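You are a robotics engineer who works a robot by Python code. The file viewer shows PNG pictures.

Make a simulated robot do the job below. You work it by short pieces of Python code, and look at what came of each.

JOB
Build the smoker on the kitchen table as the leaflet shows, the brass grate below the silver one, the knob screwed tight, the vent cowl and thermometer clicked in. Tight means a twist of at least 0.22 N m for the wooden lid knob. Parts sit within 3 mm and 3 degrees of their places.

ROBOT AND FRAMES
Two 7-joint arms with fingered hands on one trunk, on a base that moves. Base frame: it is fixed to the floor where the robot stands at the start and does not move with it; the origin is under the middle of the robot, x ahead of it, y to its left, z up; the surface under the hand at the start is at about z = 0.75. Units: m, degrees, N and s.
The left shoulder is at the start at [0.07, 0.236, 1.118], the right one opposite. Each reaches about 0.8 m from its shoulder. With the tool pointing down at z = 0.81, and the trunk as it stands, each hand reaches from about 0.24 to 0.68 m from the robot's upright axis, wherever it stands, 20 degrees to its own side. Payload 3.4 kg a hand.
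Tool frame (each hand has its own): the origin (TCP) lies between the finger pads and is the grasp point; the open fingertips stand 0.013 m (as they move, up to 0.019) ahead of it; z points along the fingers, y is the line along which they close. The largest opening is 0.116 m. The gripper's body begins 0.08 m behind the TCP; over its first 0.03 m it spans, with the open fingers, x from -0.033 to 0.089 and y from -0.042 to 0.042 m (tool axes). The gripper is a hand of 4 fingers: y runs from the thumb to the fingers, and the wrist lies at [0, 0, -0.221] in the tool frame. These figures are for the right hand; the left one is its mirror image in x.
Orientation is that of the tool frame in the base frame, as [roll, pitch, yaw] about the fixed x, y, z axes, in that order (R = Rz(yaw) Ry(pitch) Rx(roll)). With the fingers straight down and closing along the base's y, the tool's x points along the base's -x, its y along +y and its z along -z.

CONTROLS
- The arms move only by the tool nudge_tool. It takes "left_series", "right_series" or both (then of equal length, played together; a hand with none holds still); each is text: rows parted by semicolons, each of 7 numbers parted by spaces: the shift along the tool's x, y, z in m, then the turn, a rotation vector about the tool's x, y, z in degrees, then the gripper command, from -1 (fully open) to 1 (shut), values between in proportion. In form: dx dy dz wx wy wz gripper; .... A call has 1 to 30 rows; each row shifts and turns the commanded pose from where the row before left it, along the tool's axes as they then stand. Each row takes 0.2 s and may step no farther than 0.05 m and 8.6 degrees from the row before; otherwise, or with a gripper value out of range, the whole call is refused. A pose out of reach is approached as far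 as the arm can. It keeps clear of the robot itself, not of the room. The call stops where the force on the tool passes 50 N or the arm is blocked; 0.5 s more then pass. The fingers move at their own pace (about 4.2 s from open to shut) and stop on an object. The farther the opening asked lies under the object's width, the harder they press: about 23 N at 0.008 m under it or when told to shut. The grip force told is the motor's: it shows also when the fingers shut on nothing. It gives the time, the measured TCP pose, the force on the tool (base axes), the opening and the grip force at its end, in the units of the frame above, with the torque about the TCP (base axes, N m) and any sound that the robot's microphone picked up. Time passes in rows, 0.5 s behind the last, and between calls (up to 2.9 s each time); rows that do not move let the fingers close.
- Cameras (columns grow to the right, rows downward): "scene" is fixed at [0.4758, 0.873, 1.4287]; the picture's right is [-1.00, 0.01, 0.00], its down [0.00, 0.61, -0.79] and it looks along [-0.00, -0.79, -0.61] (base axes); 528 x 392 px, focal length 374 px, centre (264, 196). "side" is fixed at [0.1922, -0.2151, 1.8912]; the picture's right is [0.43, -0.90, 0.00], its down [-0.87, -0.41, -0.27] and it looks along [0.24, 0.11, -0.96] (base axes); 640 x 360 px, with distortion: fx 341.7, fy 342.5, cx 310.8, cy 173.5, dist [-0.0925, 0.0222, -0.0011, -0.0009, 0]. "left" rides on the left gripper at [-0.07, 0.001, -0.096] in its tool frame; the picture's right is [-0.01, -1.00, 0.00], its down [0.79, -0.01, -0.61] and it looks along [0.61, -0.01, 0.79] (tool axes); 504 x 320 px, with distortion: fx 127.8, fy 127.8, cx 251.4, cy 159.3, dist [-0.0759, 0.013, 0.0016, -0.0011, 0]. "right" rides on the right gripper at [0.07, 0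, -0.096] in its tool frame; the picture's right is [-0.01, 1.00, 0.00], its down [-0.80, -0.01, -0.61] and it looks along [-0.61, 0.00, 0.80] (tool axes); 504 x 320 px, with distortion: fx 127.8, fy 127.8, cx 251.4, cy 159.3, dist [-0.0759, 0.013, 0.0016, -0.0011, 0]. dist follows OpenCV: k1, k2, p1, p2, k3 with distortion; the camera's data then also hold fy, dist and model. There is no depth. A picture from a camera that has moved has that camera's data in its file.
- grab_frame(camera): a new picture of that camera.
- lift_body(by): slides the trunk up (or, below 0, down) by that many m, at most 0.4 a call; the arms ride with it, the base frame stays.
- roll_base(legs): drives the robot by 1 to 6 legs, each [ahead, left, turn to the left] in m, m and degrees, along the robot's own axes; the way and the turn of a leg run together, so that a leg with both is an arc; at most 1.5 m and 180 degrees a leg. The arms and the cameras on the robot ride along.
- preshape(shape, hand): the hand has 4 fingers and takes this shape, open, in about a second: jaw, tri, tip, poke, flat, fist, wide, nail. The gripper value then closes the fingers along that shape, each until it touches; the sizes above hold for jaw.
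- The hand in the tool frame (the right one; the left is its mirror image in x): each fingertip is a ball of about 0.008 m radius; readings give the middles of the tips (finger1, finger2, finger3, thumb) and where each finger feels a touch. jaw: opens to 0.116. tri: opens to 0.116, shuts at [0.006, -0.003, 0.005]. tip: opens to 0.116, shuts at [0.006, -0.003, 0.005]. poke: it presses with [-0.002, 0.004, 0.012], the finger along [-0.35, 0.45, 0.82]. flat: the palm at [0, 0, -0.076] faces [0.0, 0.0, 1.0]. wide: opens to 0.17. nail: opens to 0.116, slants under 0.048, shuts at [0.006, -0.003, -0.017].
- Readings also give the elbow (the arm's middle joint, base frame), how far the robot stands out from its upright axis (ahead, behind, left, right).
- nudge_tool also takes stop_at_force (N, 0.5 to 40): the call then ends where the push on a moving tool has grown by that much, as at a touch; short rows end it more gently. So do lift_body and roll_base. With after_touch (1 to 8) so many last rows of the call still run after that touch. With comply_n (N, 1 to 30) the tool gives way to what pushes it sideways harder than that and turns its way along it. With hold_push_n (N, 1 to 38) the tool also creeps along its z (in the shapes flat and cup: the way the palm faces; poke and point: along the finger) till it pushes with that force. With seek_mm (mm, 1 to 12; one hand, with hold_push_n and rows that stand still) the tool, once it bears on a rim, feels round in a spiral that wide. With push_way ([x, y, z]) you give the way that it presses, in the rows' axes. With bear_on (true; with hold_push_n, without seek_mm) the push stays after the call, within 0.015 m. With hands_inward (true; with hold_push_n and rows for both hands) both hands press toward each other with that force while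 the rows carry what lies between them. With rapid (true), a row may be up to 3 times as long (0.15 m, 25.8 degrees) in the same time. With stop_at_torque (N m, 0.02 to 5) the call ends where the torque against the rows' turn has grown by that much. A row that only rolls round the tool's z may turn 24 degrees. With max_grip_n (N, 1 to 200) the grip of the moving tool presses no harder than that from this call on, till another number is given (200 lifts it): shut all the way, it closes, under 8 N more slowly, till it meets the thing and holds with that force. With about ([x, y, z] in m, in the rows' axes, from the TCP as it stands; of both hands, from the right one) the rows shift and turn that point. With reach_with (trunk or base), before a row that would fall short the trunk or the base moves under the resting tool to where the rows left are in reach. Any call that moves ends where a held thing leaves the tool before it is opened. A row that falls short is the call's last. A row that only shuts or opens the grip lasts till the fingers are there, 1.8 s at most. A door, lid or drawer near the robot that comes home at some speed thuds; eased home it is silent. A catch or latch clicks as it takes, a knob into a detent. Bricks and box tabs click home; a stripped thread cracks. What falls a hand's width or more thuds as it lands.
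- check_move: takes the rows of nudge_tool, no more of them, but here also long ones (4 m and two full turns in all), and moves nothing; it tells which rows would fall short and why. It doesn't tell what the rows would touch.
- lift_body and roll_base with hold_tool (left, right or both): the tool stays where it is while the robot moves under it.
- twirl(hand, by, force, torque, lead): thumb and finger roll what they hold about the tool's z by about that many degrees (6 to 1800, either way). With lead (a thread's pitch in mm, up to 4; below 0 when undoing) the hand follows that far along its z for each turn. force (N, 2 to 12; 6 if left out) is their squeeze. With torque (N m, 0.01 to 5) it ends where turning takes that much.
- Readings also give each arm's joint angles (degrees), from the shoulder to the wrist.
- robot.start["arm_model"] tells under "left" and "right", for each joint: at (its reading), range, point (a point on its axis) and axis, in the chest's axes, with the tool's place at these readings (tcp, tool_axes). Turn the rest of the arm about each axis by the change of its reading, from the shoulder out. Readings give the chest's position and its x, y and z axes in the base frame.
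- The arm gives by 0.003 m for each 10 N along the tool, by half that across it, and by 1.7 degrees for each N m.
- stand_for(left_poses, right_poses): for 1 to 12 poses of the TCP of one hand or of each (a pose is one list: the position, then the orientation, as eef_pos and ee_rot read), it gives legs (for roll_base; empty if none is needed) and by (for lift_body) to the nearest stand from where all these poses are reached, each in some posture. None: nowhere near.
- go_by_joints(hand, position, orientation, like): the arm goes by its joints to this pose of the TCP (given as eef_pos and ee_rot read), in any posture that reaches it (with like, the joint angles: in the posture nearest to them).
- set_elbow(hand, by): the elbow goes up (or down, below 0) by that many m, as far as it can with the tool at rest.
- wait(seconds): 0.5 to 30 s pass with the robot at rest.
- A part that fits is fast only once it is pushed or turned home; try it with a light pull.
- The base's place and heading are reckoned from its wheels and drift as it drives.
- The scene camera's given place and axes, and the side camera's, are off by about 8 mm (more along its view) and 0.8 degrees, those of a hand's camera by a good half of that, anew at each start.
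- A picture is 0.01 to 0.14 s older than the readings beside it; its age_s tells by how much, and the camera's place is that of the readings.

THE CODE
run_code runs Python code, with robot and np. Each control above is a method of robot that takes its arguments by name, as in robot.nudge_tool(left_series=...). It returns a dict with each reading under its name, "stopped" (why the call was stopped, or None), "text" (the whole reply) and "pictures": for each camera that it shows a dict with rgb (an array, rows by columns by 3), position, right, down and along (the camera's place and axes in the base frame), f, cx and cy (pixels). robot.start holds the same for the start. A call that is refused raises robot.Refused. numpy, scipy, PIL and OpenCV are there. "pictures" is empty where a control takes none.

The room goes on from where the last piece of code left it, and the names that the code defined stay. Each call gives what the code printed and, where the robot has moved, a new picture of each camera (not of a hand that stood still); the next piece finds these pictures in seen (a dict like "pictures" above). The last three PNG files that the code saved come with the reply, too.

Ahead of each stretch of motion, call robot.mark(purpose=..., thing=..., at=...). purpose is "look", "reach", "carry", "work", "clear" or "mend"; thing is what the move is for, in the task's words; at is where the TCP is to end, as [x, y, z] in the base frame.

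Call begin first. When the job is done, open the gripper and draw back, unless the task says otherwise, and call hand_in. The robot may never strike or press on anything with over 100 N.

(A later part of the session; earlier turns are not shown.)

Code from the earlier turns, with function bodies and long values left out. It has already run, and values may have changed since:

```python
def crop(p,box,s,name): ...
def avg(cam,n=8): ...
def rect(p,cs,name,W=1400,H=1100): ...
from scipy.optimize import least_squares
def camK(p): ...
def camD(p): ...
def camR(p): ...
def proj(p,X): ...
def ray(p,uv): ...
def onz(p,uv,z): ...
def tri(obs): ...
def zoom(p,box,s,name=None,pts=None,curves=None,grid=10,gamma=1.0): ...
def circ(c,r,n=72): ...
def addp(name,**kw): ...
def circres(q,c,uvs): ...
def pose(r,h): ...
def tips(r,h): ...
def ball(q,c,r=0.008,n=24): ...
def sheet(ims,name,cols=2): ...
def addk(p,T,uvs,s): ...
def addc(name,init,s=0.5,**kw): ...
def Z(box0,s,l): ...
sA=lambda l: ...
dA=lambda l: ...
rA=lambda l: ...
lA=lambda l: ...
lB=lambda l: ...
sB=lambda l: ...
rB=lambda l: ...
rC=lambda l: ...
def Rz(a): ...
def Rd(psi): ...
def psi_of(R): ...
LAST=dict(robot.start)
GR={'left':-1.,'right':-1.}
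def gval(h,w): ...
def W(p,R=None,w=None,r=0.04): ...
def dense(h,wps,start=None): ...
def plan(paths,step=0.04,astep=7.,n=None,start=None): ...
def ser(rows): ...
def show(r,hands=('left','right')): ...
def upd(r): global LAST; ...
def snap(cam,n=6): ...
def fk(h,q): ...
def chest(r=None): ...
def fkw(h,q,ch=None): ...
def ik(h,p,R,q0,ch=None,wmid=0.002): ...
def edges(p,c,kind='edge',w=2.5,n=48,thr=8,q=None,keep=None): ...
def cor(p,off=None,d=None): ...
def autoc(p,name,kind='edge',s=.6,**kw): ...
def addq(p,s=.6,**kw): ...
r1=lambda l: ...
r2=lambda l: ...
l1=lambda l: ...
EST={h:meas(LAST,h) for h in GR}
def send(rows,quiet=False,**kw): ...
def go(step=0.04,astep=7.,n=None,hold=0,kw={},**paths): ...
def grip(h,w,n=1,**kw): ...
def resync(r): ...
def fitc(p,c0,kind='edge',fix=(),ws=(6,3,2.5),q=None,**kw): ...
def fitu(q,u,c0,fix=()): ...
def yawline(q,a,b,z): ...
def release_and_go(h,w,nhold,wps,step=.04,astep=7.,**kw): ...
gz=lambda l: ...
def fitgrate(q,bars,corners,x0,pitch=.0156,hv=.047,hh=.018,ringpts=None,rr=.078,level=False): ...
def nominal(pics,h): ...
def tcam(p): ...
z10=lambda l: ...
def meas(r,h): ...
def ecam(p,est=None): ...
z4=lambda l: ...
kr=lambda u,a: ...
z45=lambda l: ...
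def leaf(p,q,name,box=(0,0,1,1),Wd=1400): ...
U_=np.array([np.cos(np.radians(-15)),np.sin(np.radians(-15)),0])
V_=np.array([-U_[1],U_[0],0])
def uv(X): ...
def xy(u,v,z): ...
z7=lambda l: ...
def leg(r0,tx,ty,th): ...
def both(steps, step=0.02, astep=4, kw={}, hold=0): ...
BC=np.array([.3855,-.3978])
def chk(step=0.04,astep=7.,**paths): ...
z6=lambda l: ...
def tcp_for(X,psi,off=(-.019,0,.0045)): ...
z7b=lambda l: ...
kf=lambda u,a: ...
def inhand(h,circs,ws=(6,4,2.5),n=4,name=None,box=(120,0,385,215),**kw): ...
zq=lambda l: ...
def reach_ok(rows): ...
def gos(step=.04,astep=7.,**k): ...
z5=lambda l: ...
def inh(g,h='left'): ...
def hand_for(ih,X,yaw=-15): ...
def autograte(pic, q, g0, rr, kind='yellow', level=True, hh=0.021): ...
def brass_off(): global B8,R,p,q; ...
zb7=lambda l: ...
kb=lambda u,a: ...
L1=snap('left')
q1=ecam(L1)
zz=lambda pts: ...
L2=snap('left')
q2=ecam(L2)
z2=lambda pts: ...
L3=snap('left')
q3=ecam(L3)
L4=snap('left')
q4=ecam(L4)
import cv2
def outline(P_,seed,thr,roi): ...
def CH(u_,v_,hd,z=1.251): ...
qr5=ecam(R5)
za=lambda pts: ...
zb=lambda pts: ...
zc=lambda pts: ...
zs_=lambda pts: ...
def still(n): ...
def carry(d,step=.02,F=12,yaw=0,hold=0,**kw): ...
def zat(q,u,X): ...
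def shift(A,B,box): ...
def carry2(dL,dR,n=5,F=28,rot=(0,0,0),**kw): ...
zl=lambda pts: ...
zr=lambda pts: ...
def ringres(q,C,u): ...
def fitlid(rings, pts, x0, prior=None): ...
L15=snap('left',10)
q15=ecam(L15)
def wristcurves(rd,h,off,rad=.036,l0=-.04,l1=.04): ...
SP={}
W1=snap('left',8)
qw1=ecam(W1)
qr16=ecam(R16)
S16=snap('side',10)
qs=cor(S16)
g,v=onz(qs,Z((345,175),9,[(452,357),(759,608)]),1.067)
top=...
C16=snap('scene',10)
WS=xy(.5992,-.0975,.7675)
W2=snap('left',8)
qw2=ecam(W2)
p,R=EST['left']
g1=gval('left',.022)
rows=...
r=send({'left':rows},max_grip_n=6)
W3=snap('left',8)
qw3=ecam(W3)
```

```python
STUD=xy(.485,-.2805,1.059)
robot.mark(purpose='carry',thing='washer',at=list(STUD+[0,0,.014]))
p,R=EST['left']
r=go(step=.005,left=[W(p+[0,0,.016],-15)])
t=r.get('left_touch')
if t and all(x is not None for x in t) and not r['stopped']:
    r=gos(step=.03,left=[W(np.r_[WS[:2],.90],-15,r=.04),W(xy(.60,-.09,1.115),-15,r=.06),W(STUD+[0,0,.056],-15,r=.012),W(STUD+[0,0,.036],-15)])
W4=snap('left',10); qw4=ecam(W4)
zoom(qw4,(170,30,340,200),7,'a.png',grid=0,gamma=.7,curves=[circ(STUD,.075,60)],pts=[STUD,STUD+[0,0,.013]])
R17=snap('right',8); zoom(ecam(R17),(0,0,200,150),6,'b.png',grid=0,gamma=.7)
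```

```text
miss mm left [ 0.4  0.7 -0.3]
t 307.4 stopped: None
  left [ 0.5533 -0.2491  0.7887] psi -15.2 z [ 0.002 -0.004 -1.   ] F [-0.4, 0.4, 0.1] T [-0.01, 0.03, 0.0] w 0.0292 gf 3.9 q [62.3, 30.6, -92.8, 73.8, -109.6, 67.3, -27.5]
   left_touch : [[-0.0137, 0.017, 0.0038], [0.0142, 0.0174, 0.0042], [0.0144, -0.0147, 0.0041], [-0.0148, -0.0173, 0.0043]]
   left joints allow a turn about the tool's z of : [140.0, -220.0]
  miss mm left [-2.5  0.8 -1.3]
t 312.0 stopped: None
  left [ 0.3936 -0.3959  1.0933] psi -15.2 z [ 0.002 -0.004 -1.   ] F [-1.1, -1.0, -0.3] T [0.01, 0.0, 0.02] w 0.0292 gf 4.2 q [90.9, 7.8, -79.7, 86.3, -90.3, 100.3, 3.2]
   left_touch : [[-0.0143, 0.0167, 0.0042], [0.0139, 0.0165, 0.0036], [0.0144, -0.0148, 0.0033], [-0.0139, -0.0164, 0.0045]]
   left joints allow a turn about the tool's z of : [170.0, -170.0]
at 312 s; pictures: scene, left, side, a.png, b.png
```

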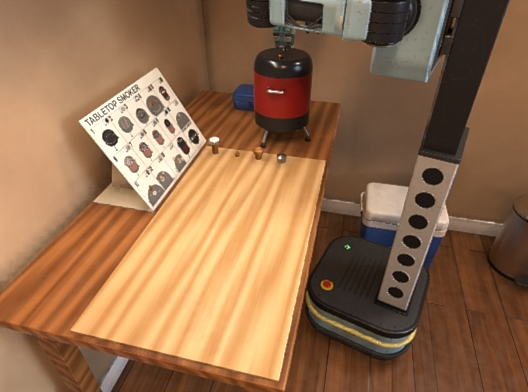

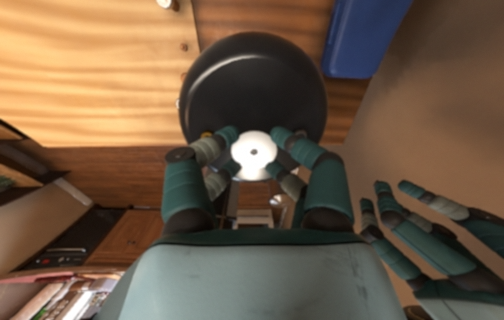

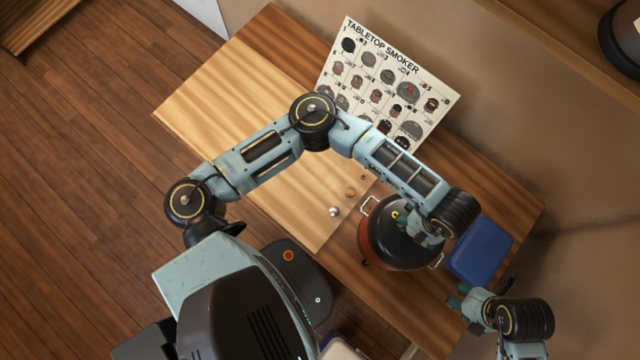

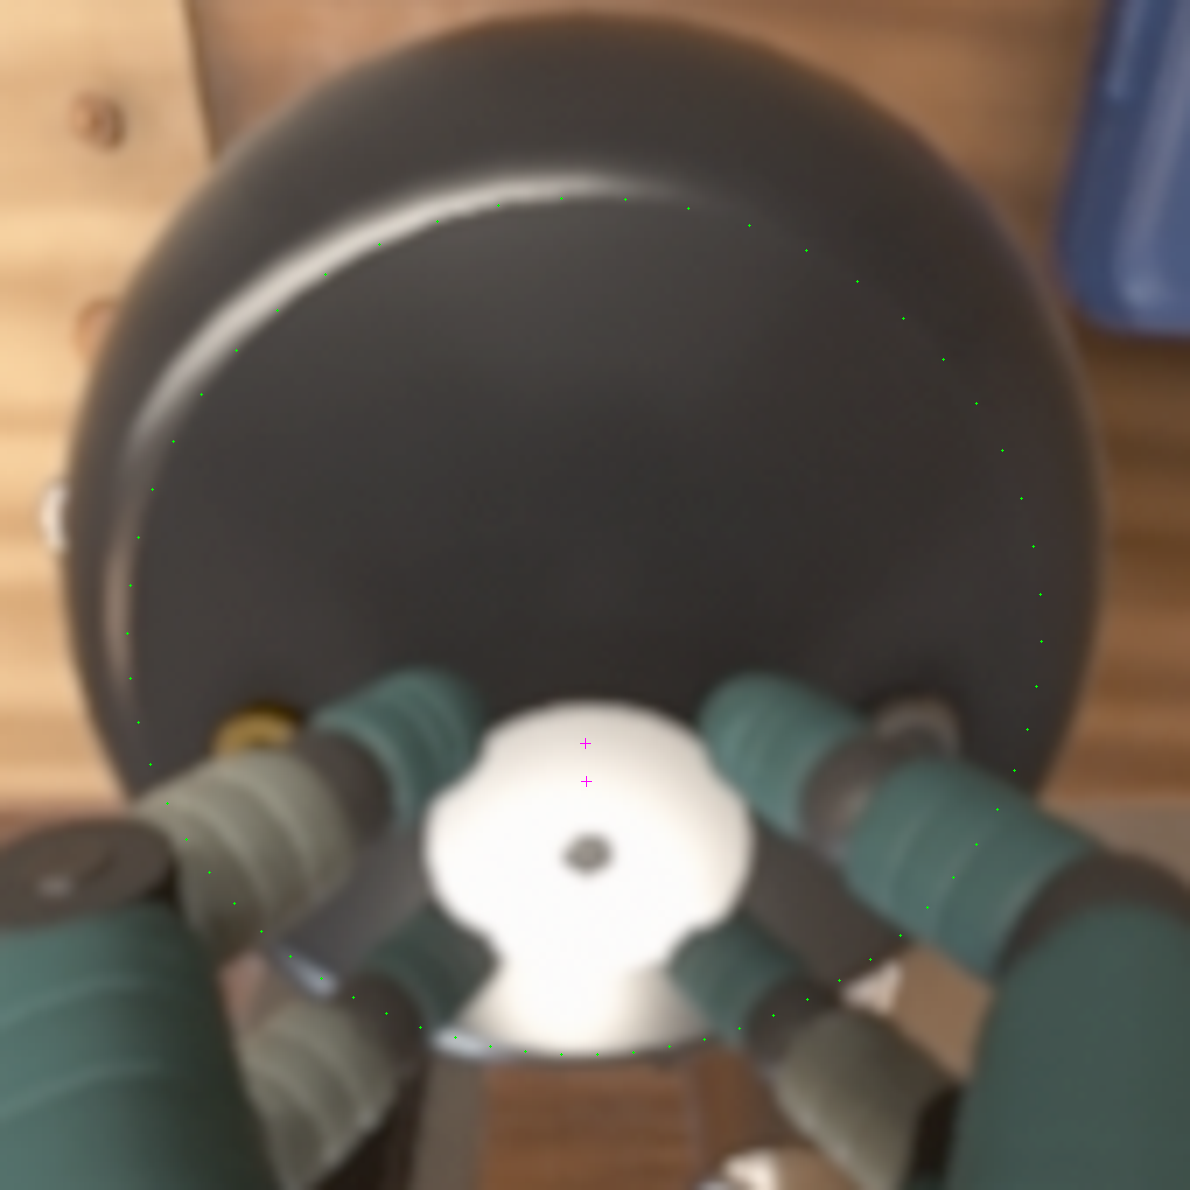

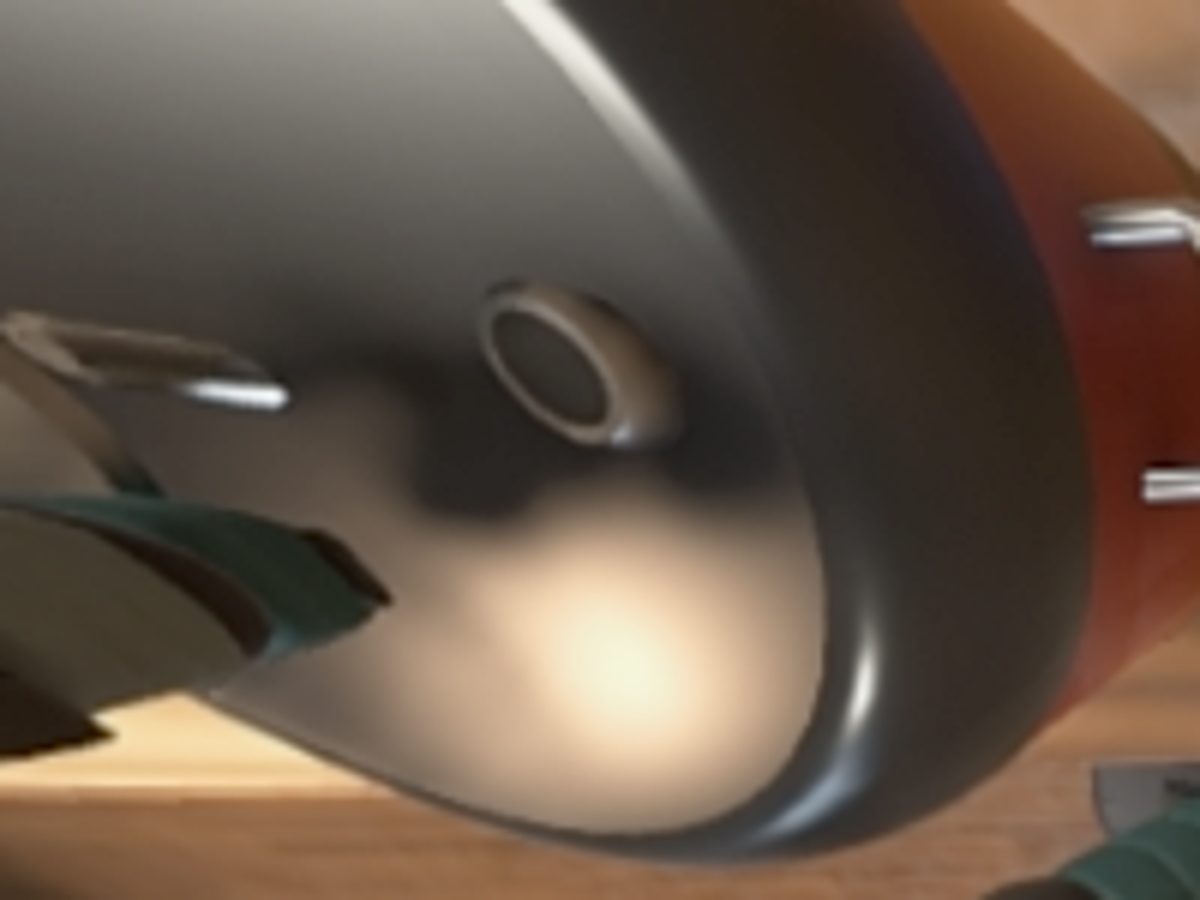

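```python
from scipy.ndimage import map_coordinates, gaussian_filter1d
def silpts(P_,q,c,keep,prof=None):
    # start from the model outline, refine on the linearised picture
    prof=prof or PROF; zz_=np.linspace(-.05,0,26); th=np.radians(np.arange(0,360,3)); ctr=proj(q,c+[0,0,-.02])[0]
    allp=np.vstack([proj(q,circ(c+[0,0,z],prof(z),240)) for z in zz_]); hull=cv2.convexHull(allp.astype(np.float32))[:,0]
    ang=np.arctan2(*(hull-ctr).T[::-1]); o=np.argsort(ang); rad=np.interp(th,ang[o],np.linalg.norm(hull-ctr,axis=1)[o],period=2*np.pi)
    im=(P_['rgb']/255.)**2.2*255; s=np.arange(-6,6.01,.1); out=[]
    for t,r_ in zip(th,rad):
        n=np.array([np.cos(t),np.sin(t)]); u=ctr+r_*n
        if not keep(u): continue
        p_=u+s[:,None]*n; pr_=np.array([map_coordinates(im[...,j],[p_[:,1],p_[:,0]],order=1,mode='nearest') for j in range(3)]).sum(0)
        g=gaussian_filter1d(pr_,6,order=1,mode='nearest')*10; i=np.argmax(np.where(abs(s)<3.5,g,-1e9))
        if g[i]>4 and abs(s[i])<3.3: out.append(u+s[i]*n)
    return np.array(out)
mkprof=lambda a:(lambda z:a[0]+a[1]*(z+.016)+a[2]*(z+.016)**2)
def silres(q,u,c,prof):
    zz_=np.linspace(-.04,-.004,37); return np.min([np.linalg.norm(onz(q,u,c[2]+z)[:,:2]-c[:2],axis=1)-prof(z) for z in zz_],axis=0)*1e3
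PROF=lambda z:np.interp(z,[-.05,-.04,-.032,-.024,-.016,-.008,-.004,0],[.098,.0975,.0965,.0948,.0916,.0864,.082,.075])
obs=[(L3,q3,np.array([.6596,.0829,.8159])),(L4,q4,np.array([.6682,.0787,.816]))]
U=[silpts(P_,q,c,lambda u:7<u[1]<140) for P_,q,c in obs]
s=least_squares(lambda a:np.concatenate([silres(q,u,c,mkprof(a)) for (P_,q,c),u in zip(obs,U)]),[.0916,-.5,-10],x_scale=[.001,.05,2],loss='cauchy',f_scale=.5); print(s.x,np.std(s.fun),[len(u) for u in U]); PA=mkprof(s.x)
def lidsil(P_,q,c0,keep,fixz=False):
    u=silpts(P_,q,c0,keep)
    s=least_squares(lambda c:np.r_[silres(q,u,c,PA),(c[2]-c0[2])*(1e5 if fixz else 0)],c0,x_scale=.001,loss='soft_l1',f_scale=.5); print('lid axis',uv(s.x),'rms',np.std(s.fun).round(2),len(u)); return s.x
for (P_,q,c) in obs+[(L2,q2,obs[0][2]),(L1,q1,obs[0][2])]: print(lidsil(P_,q,c,lambda u:7<u[1]<135)-c)
p,R=EST['left']
c=lidsil(W4,qw4,STUD,lambda u:7<u[1]<142 and not(u[0]<190 and 95<u[1]<112)); print('tool',R.T@(c-p))
c2=lidsil(W4,qw4,STUD,lambda u:7<u[1]<142 and not(u[0]<190 and 95<u[1]<112),True); print('tool',R.T@(c2-p))
z7=lambda pts:Z((170,30),7,pts)
print('rear edge',uv(onz(qw4,z7([(583,1054)]),1.059))+[.075,0,0],'grom',uv(onz(qw4,z7([(262,748)]),1.066))-[0,.0525,0])
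for zt_ in(.002,.003,.004):
    print('hole',zt_,R.T@(np.ravel(onz(qw4,z7([(588,854)]),p[2]-zt_))-p))
    cw=fitu(qw4,z7([(590,703),(520,716),(660,716),(427,840),(752,840),(445,905),(735,900)]),[*p[:2],p[2]-zt_,.022],fix=(2,)); print(R.T@(cw[:3]-p))
print('TCP',uv(p))
qr17=ecam(R17); print('right cam stud',uv(onz(qr16,Z((0,0),5,[(200,312)]),1.059)),uv(onz(qr16,Z((0,0),5,[(33,287)]),1.072)),'vent',uv(onz(qr16,Z((0,0),5,[(460,305)]),1.067)))
```

```text
[  0.0931  -0.4672 -19.4998] 0.2448357395606611 [54, 48]
lid axis [[0.6157 0.2509 0.8155]] rms 0.13 52
[ 0.0001  0.0001 -0.0004]
lid axis [[0.6252 0.2491 0.8162]] rms 0.13 46
[0.0002 0.0001 0.0002]
lid axis [[0.6161 0.2521 0.8165]] rms 0.1 38
[0.0008 0.0011 0.0006]
lid axis [[0.6161 0.2513 0.8162]] rms 0.25 75
[0.0006 0.0003 0.0003]
lid axis [[ 0.4864 -0.2802  1.058 ]] rms 0.58 61
tool [-0.0024  0.0004  0.0365]
lid axis [[ 0.4861 -0.2802  1.059 ]] rms 0.62 61
tool [-0.0021  0.0003  0.0355]
rear edge [[ 0.4853 -0.2812  1.059 ]] grom [[ 0.4877 -0.2809  1.066 ]]
hole 0.002 [-0.0012 -0.      0.002 ]
  fit [ 0.396  -0.3967  1.0925  0.0224] rms px 0.06
[-0.0012 -0.0002  0.002 ]
hole 0.003 [-0.0006 -0.0001  0.003 ]
  fit [ 0.3954 -0.3966  1.0915  0.0226] rms px 0.06
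[-0.0006 -0.0002  0.003 ]
hole 0.004 [ 0.0001 -0.0001  0.004 ]
  fit [ 0.3947 -0.3964  1.0905  0.0228] rms px 0.06
[ 0.0001 -0.0003  0.004 ]
TCP [[ 0.484  -0.2805  1.0945]]
right cam stud [[ 0.4844 -0.2821  1.059 ]] [[ 0.4848 -0.2822  1.072 ]] vent [[ 0.4858 -0.3344  1.067 ]]
at 312 s; pictures: none, as the robot has not moved
```

```python
p,R=EST['left']
T=p+R@[-.0013,.0001,0]; T[2]=1.0795
r=go(step=.005,left=[W(T,-15)],kw=dict(stop_at_force=2))
W5=snap('left',10); qw5=ecam(W5); p,R=EST['left']
KP=lambda u:7<u[1]<142 and not(u[0]<190 and 95<u[1]<115)
c=lidsil(W5,qw5,STUD,KP); print('tool',R.T@(c-p),'TCP',uv(p))
zoom(qw5,(160,20,350,200),6,'a.png',grid=0,gamma=.7,curves=[circ(c,.075,60)])
sheet([zoom(qw4,(240,140,268,165),22,grid=0,gamma=1.3),zoom(qw5,(240,140,268,165),22,grid=0,gamma=1.3,curves=[circ(c+[0,0,.013],.0035,30)])],'c.png')
R17=snap('right',8); zoom(ecam(R17),(0,0,200,150),6,'b.png',grid=0,gamma=.7)
```

```text
miss mm left [-1.8 -0.1  0.7]
t 314.1 stopped: None
  left [ 0.3947 -0.3965  1.0806] psi -15.2 z [ 0.002 -0.004 -1.   ] F [0.1, -0.2, -0.4] T [-0.02, 0.0, 0.0] w 0.0292 gf 4.2 q [89.6, 8.1, -80.8, 86.6, -91.5, 98.9, 3.0]
   left_touch : [[-0.0128, 0.0164, 0.0042], [0.0137, 0.0169, 0.0043], [0.0143, -0.0143, 0.0036], [-0.0155, -0.016, 0.0039]]
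   left joints allow a turn about the tool's z of : [170.0, -170.0]
lid axis [[ 0.486  -0.2797  1.0577]] rms 0.54 61
tool [-0.0014  0.0009  0.0221] TCP [[ 0.4846 -0.2806  1.0798]]
at 314 s; pictures: scene, left, side, a.png, c.png, b.png
```

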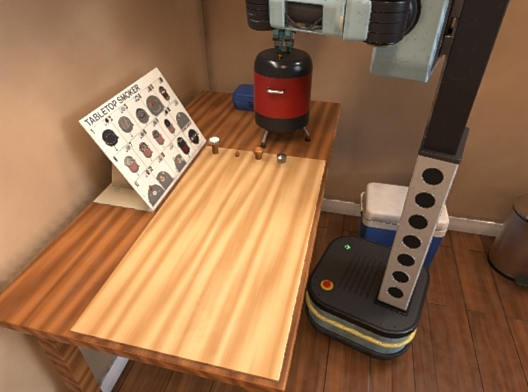

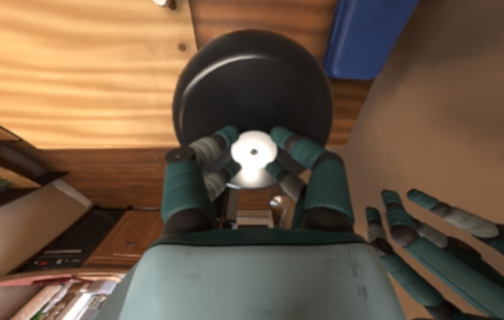

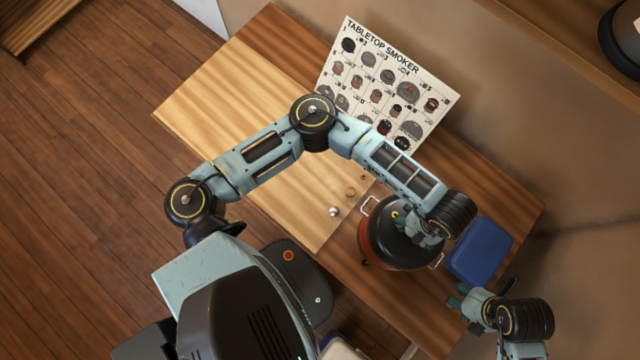

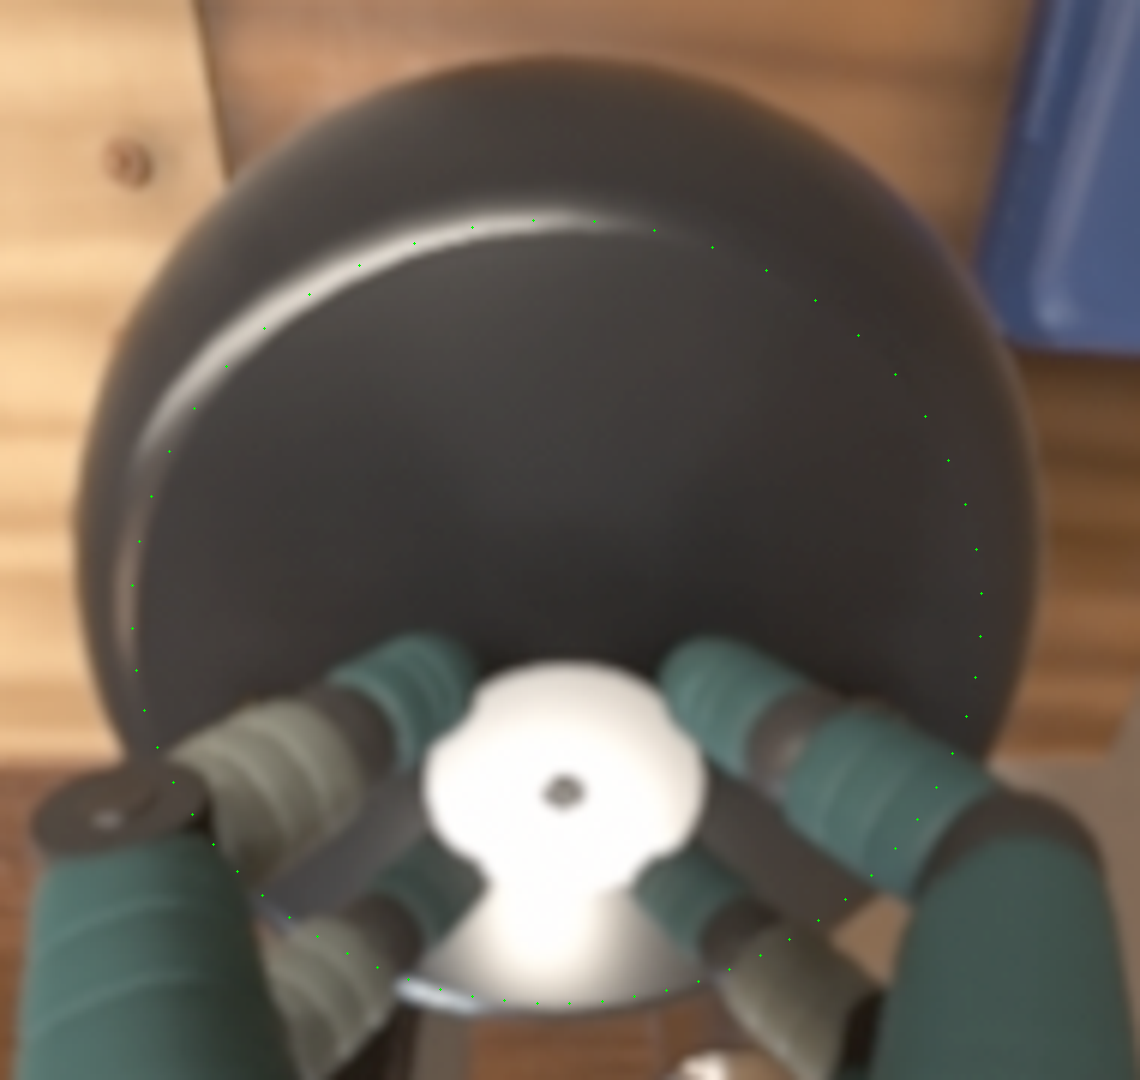

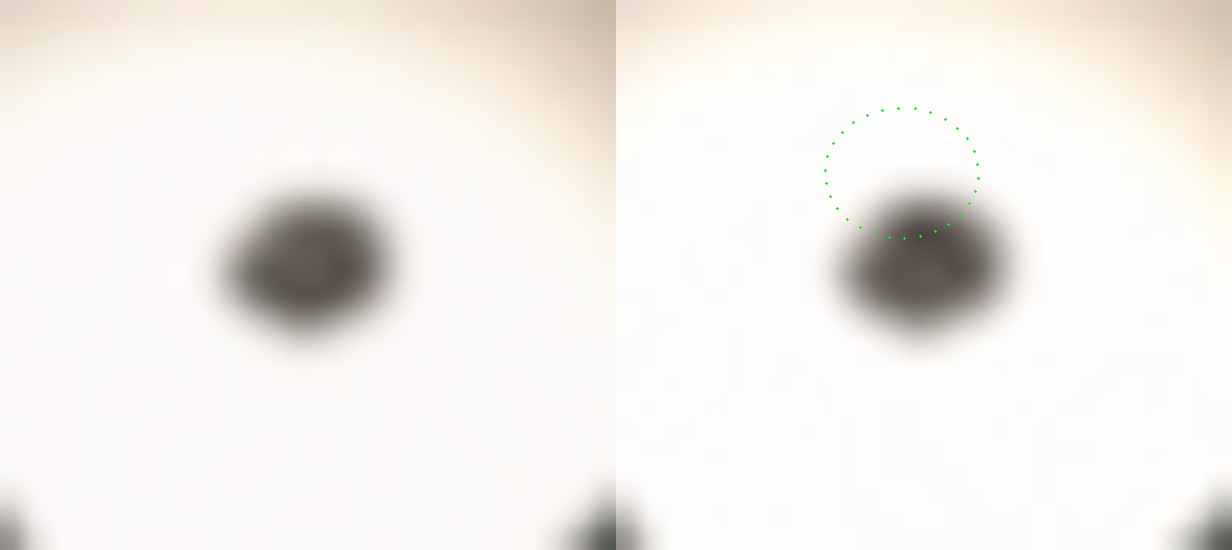

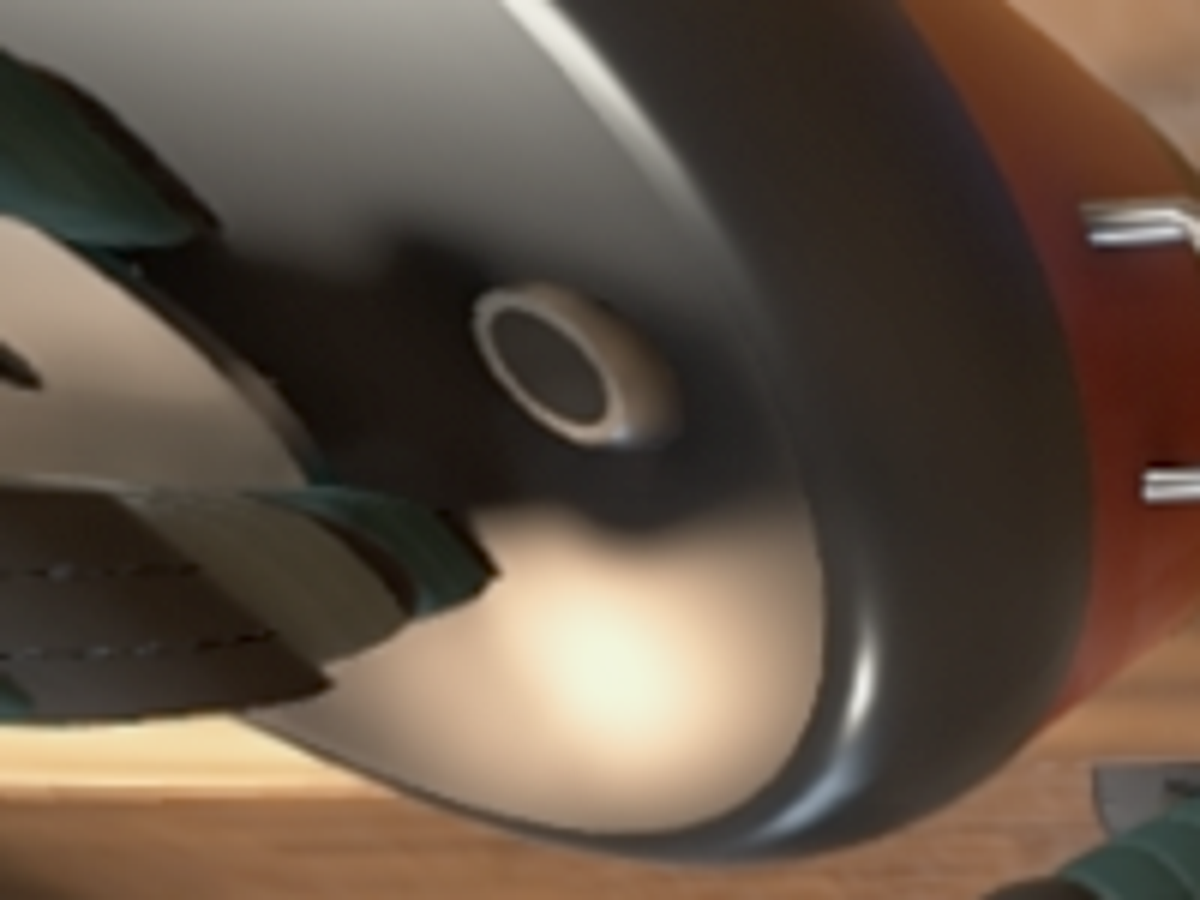

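```python
qr17=ecam(R17); z6=lambda pts:Z((0,0),6,pts)
st=fitu(qr16,Z((0,0),5,[(2,268),(18,266),(45,281),(68,305),(55,310),(28,298),(4,281)]),[*STUD[:2],1.072,.003],fix=(2,)); print('stud',uv(st[:3]))
for z in(1.076,1.077,1.078):
    w_=fitu(qr17,z6([(10,215),(70,245),(130,285),(200,350),(250,405),(303,478)]),[*STUD[:2],z,.022],fix=(2,3)); h_=fitu(qr17,z6([(0,340),(25,360),(43,383),(28,388),(0,374)]),[*STUD[:2],z,.004],fix=(2,3)); print(z,uv(w_[:3]),uv(h_[:3]))
sheet([zoom(qr16,(0,30,60,90),11,grid=0,gamma=.7,curves=[circ(st[:3],.003,30)]),zoom(qr17,(0,30,60,90),11,grid=0,gamma=.7,curves=[circ([*st[:2],1.077],.004,30),circ([*st[:2],1.077],.022,90)])],'a.png')
```

```text
fit [ 0.3949 -0.3979  1.072   0.0022] rms px 0.41
stud [[ 0.4844 -0.2821  1.072 ]]
  fit [ 0.3951 -0.3977  1.076   0.022 ] rms px 0.67
  fit [ 0.3952 -0.3974  1.076   0.004 ] rms px 0.55
1.076 [[ 0.4846 -0.2819  1.076 ]] [[ 0.4846 -0.2816  1.076 ]]
  fit [ 0.3947 -0.3991  1.077   0.022 ] rms px 0.67
  fit [ 0.3947 -0.399   1.077   0.004 ] rms px 0.56
1.077 [[ 0.4845 -0.2833  1.077 ]] [[ 0.4845 -0.2832  1.077 ]]
  fit [ 0.3942 -0.4004  1.078   0.022 ] rms px 0.68
  fit [ 0.3943 -0.4005  1.078   0.004 ] rms px 0.58
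1.078 [[ 0.4844 -0.2847  1.078 ]] [[ 0.4845 -0.2848  1.078 ]]
at 314 s; pictures: a.png
```

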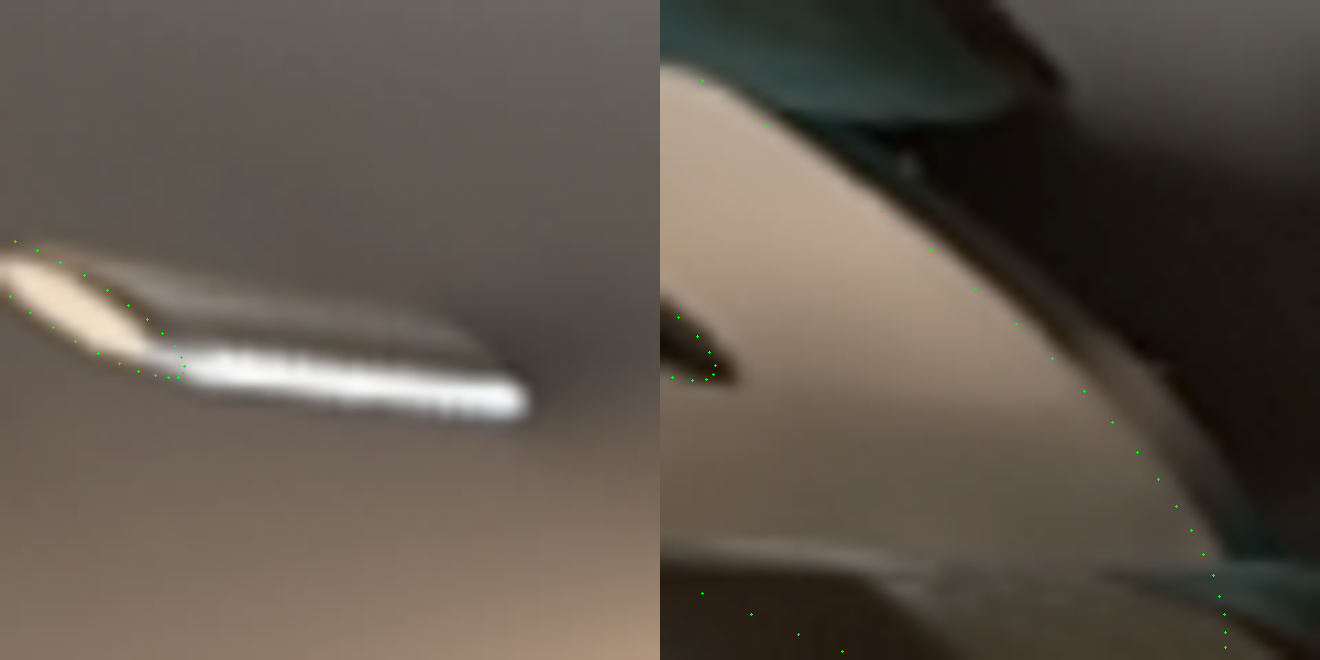

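```python
g=GR['left']
rows=np.array([[-.0001,.0007,.0007,0,0,0,g]]+[[0,0,.001,0,0,0,g]]*9)
r=send({'left':rows},stop_at_force=2)
W6=snap('left',10); qw6=ecam(W6); p,R=EST['left']
c=lidsil(W6,qw6,STUD,KP); print('tool',R.T@(c-p),'TCP',uv(p))
zoom(qw6,(215,120,295,185),12,'a.png',grid=0,gamma=1)
R17=snap('right',8); zoom(ecam(R17),(0,0,200,150),6,'b.png',grid=0,gamma=.7)
```

```text
miss mm left [-0.1  1.2  1.8]
t 316.8 stopped: stopped in row 10 (left hand): the force on the tool changed by as much as was asked; the commanded pose now lies on the row's line, as far along as the tool got
  left [ 0.3954 -0.3945  1.0718] psi -15.2 z [ 0.002 -0.004 -1.   ] F [-1.4, -0.7, -0.5] T [-0.01, 0.03, 0.03] w 0.0291 gf 4.4 q [88.9, 8.7, -81.4, 87.2, -92.0, 98.2, 3.0]
   left_touch : [[-0.0141, 0.0163, 0.0045], [0.0142, 0.0159, 0.0039], [0.0148, -0.0141, 0.0043], [-0.015, -0.017, 0.0042]]
   left joints allow a turn about the tool's z of : [170.0, -170.0]
   stopped in row 10 (left hand) : the force on the tool changed by as much as was asked; the commanded pose now lies on the row's line, as far along as the tool got
lid axis [[ 0.4853 -0.28    1.0573]] rms 0.49 55
tool [-0.001  -0.0012  0.0146] TCP [[ 0.4843 -0.2787  1.0719]]
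at 317 s; pictures: scene, left, side, a.png, b.png
```

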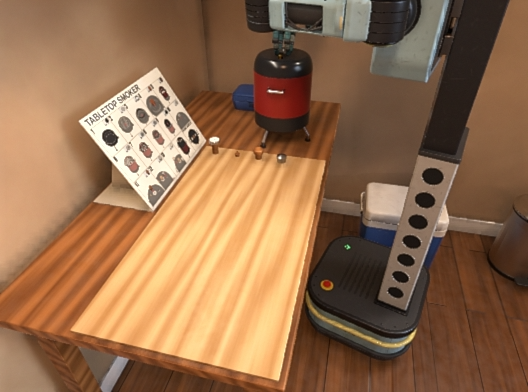

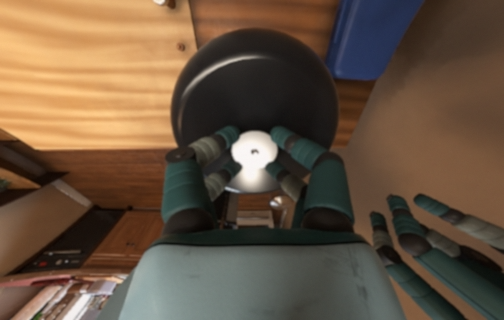

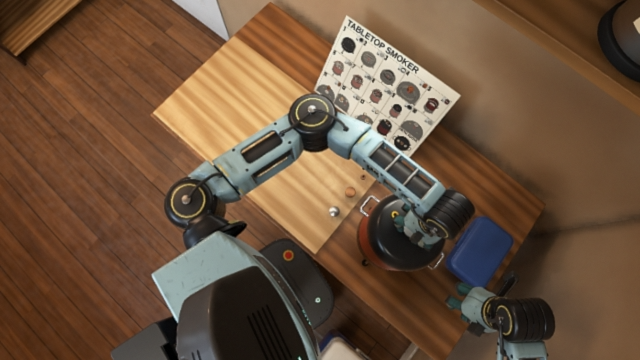

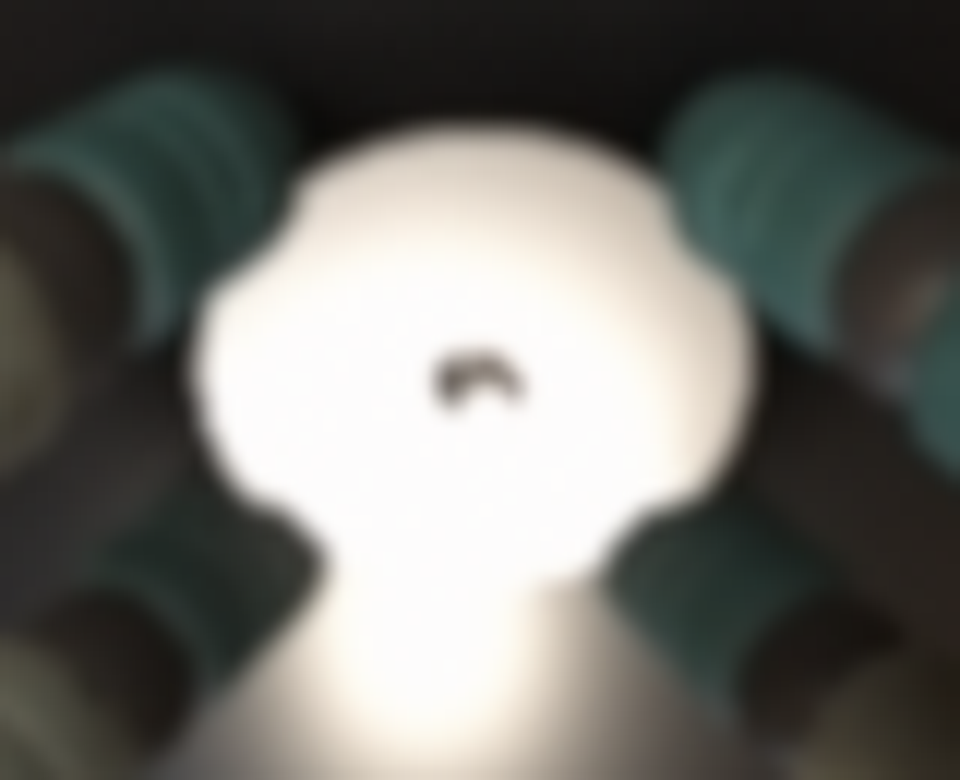

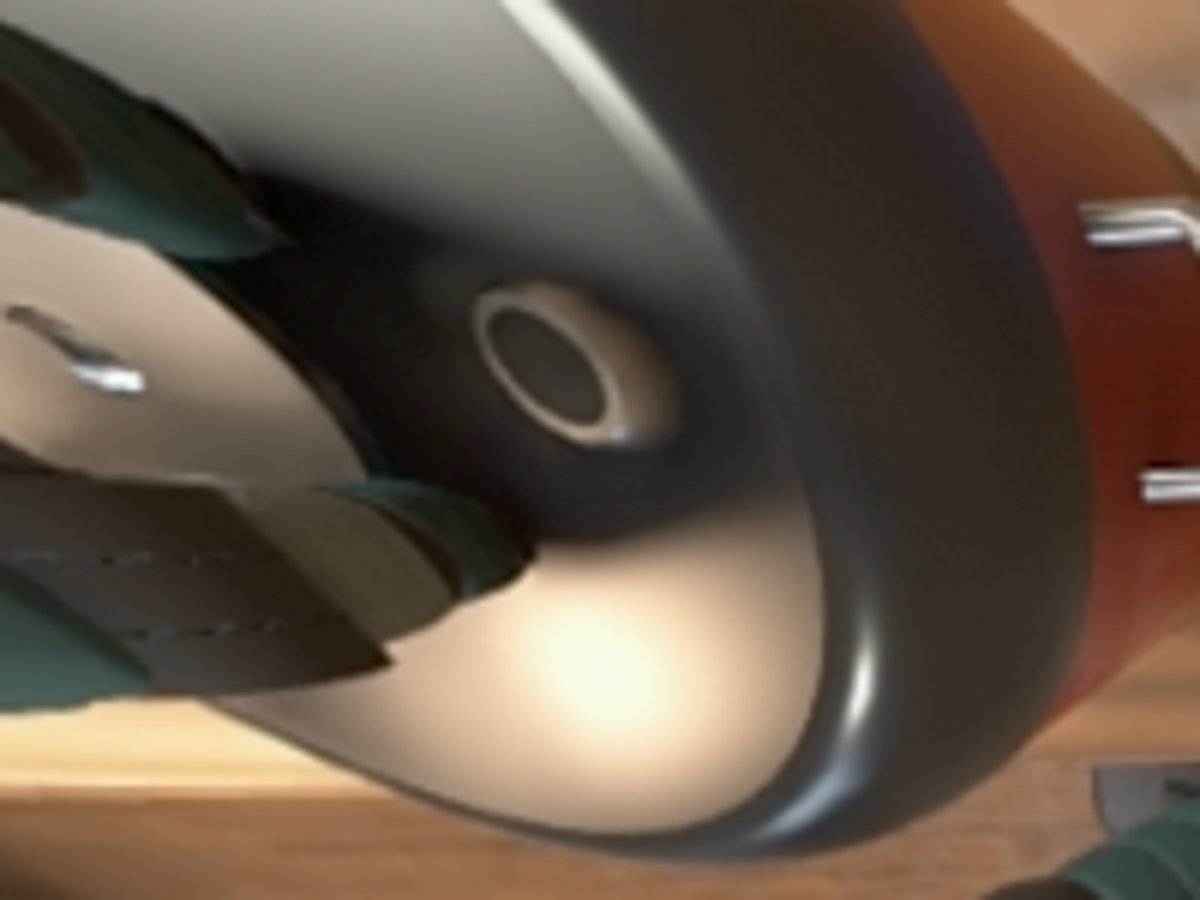

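```python
robot.mark(purpose='clear',thing='washer',at=list(STUD+[0,0,.055]))
g=gval('left',.038)
r=send({'left':np.array([[0,-.0006,-.0003,0,0,0,g],[0,0,0,0,0,0,g],[0,0,0,0,0,0,g]])})
R18=snap('right',8); qr18=ecam(R18); W7=snap('left',8)
SR=np.r_[st[:2],1.059]
a=zoom(qr18,(0,20,120,110),6,grid=0,gamma=.6,curves=[circ(SR+[0,0,.003],.022,90)]); b=zoom(W7,(205,115,305,190),7.2,grid=0); sheet([a,b],'a.png')
KN=SP['knob'][:3].copy()
cs=lambda o:[circ([*(KN+o)[:2],z],r_,40) for z,r_ in((.7585,.01),(.773,.01),(.782,.017),(.7905,.015))]
ims=[zoom(qw2,(230,180,276,226),13,grid=0,gamma=.7,curves=cs(0)),zoom(qw1,(230,160,276,206),13,grid=0,gamma=.7,curves=cs(0)),zoom(q1,(395,140,441,186),13,grid=0,gamma=.7,curves=cs(-.003*U_-.003*V_)),zoom(qr5,(243,97,269,123),23,grid=0)]
sheet(ims,'b.png')
```

```text
miss mm left [-0.4  0.1 -1.1]
t 318.4 stopped: None
  left [ 0.3948 -0.3952  1.0711] psi -15.2 z [ 0.002 -0.004 -1.   ] F [-0.6, -0.2, 0.8] T [0.01, 0.01, 0.0] w 0.037 gf 0.0 q [88.9, 8.5, -81.4, 87.0, -92.0, 98.2, 3.0]
   left_mean force : [-0.25, 0.12, 0.69]
   left_touch : [[-0.0154, 0.0268, 0.0132], None, None, None]
   right_mean force : [-0.13, -0.13, 0.14]
   left joints allow a turn about the tool's z of : [170.0, -170.0]
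at 318 s; pictures: scene, left, side, a.png, b.png
```

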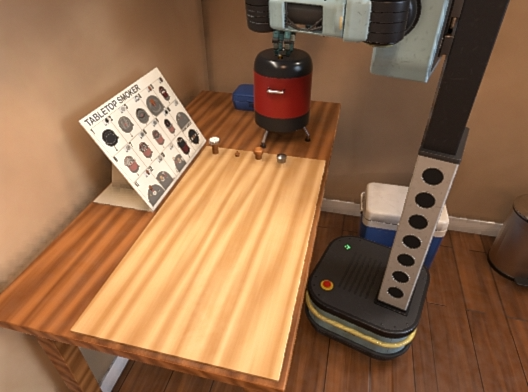

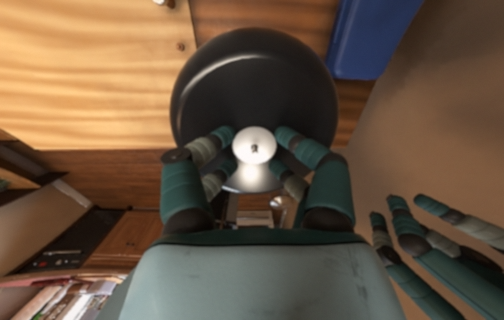

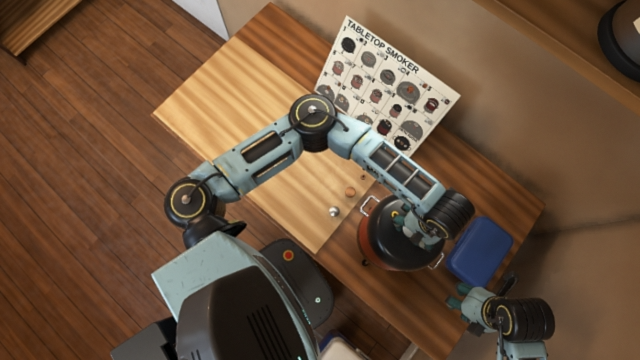

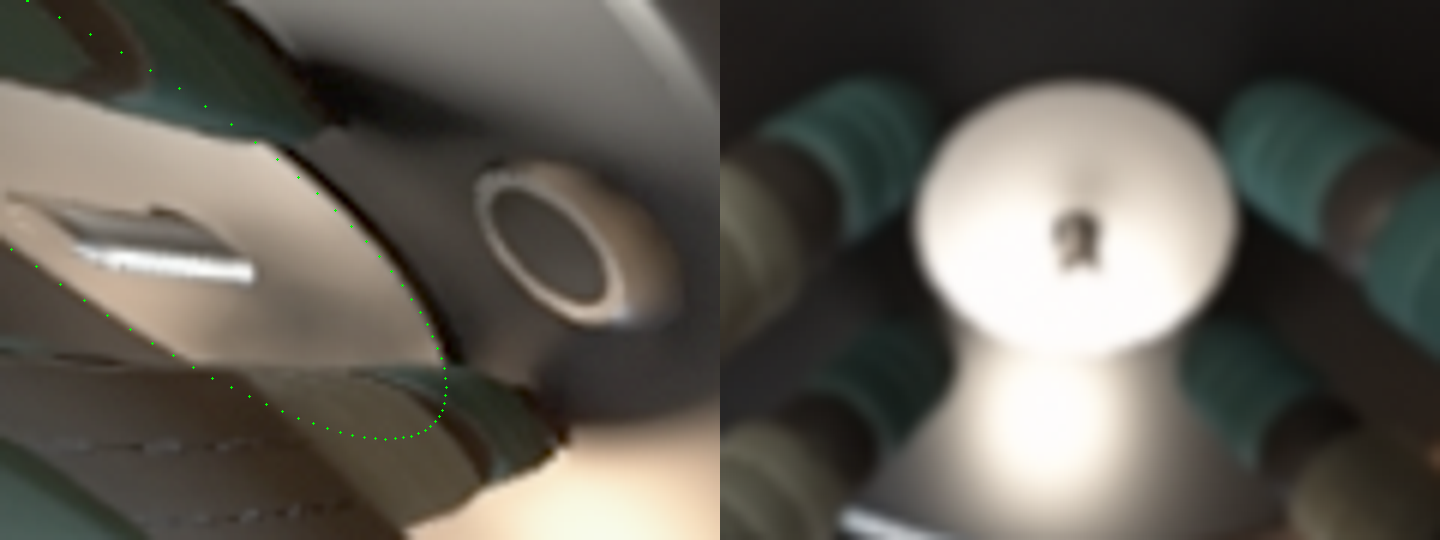

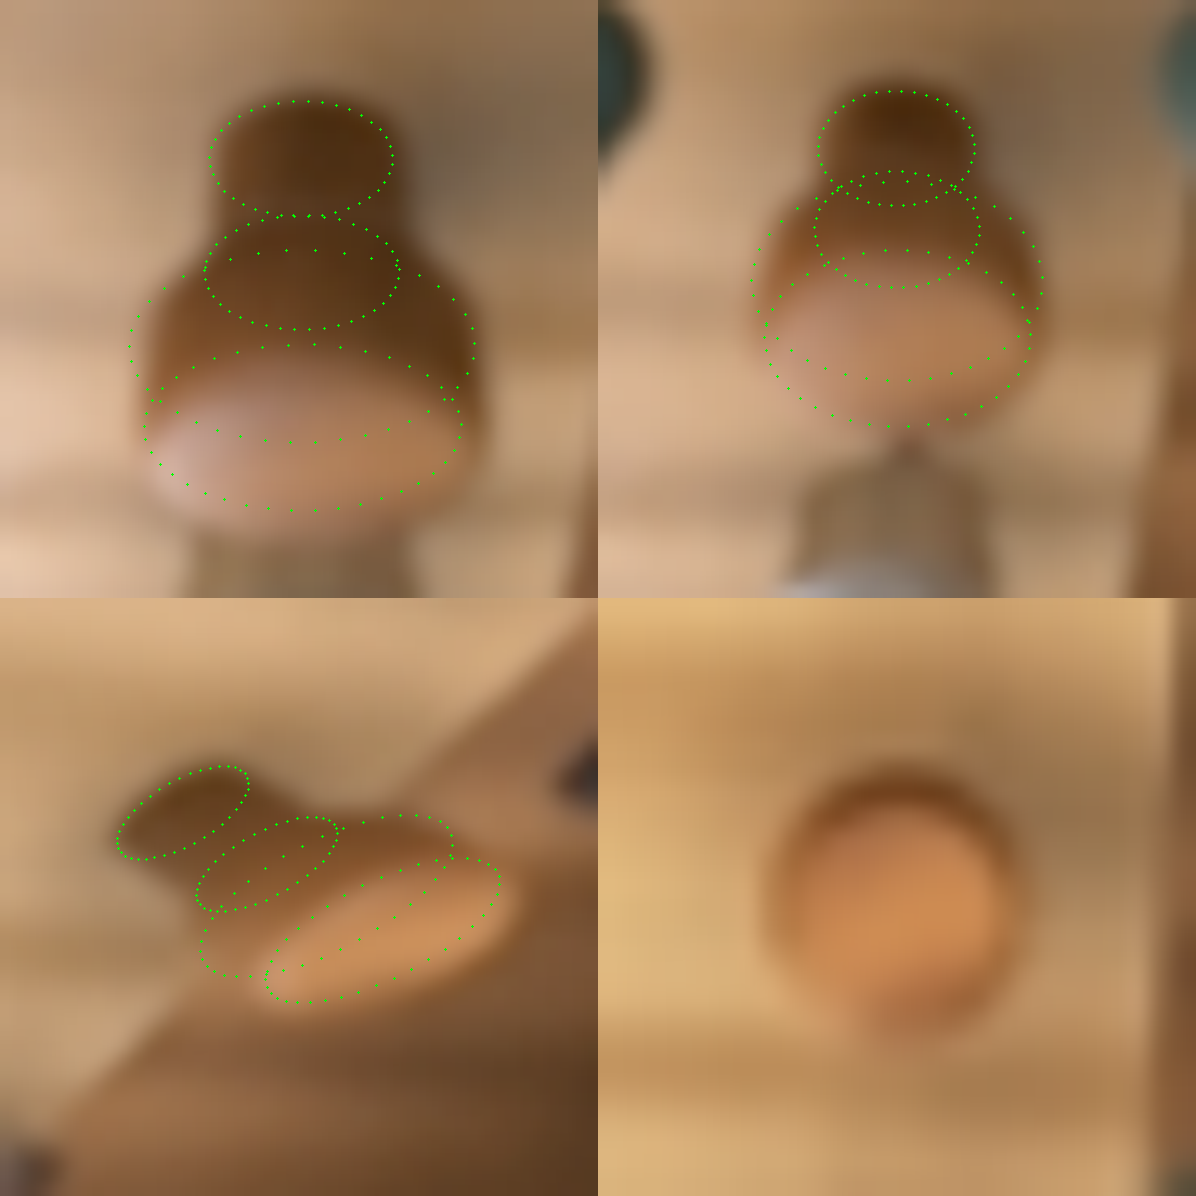

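```python
p,R=EST['left']
KN=xy(.5245,-.0982,.7905)
robot.mark(purpose='reach',thing='lid knob',at=list(KN))
r=gos(step=.035,left=[W(p+[0,0,.04],-15,.03,r=.018),W(xy(.53,-.075,1.115),75,r=.05),W(KN+[0,0,.12]+.01*V_,75,r=.04),W(KN+[0,0,.03],75)],astep=8)
K1=snap('left',8); qk1=ecam(K1)
cs=lambda K:[circ([*K[:2],z],r_,40) for z,r_ in((.7585,.01),(.786,.017))]
zoom(qk1,(205,100,305,185),10,'a.png',grid=0,gamma=.8,curves=cs(KN))
R19=snap('right',10); qr19=ecam(R19); zoom(qr19,(0,0,200,150),6,'b.png',grid=0,gamma=.7,curves=[circ(SR+[0,0,.003],.022,90)])
```

```text
miss mm left [-1.8 -0.6 -0.3]
t 324.3 stopped: None
  left [ 0.4799 -0.2312  0.8191] psi 74.9 z [-0.001  0.004 -1.   ] F [-0.1, -1.1, 0.2] T [0.01, -0.05, -0.02] w 0.0296 gf 0.1 q [65.3, 38.7, -97.0, 97.1, -113.1, 71.2, 78.4]
   left joints allow a turn about the tool's z of : [250.0, -100.0]
at 324 s; pictures: scene, left, side, a.png, b.png
```

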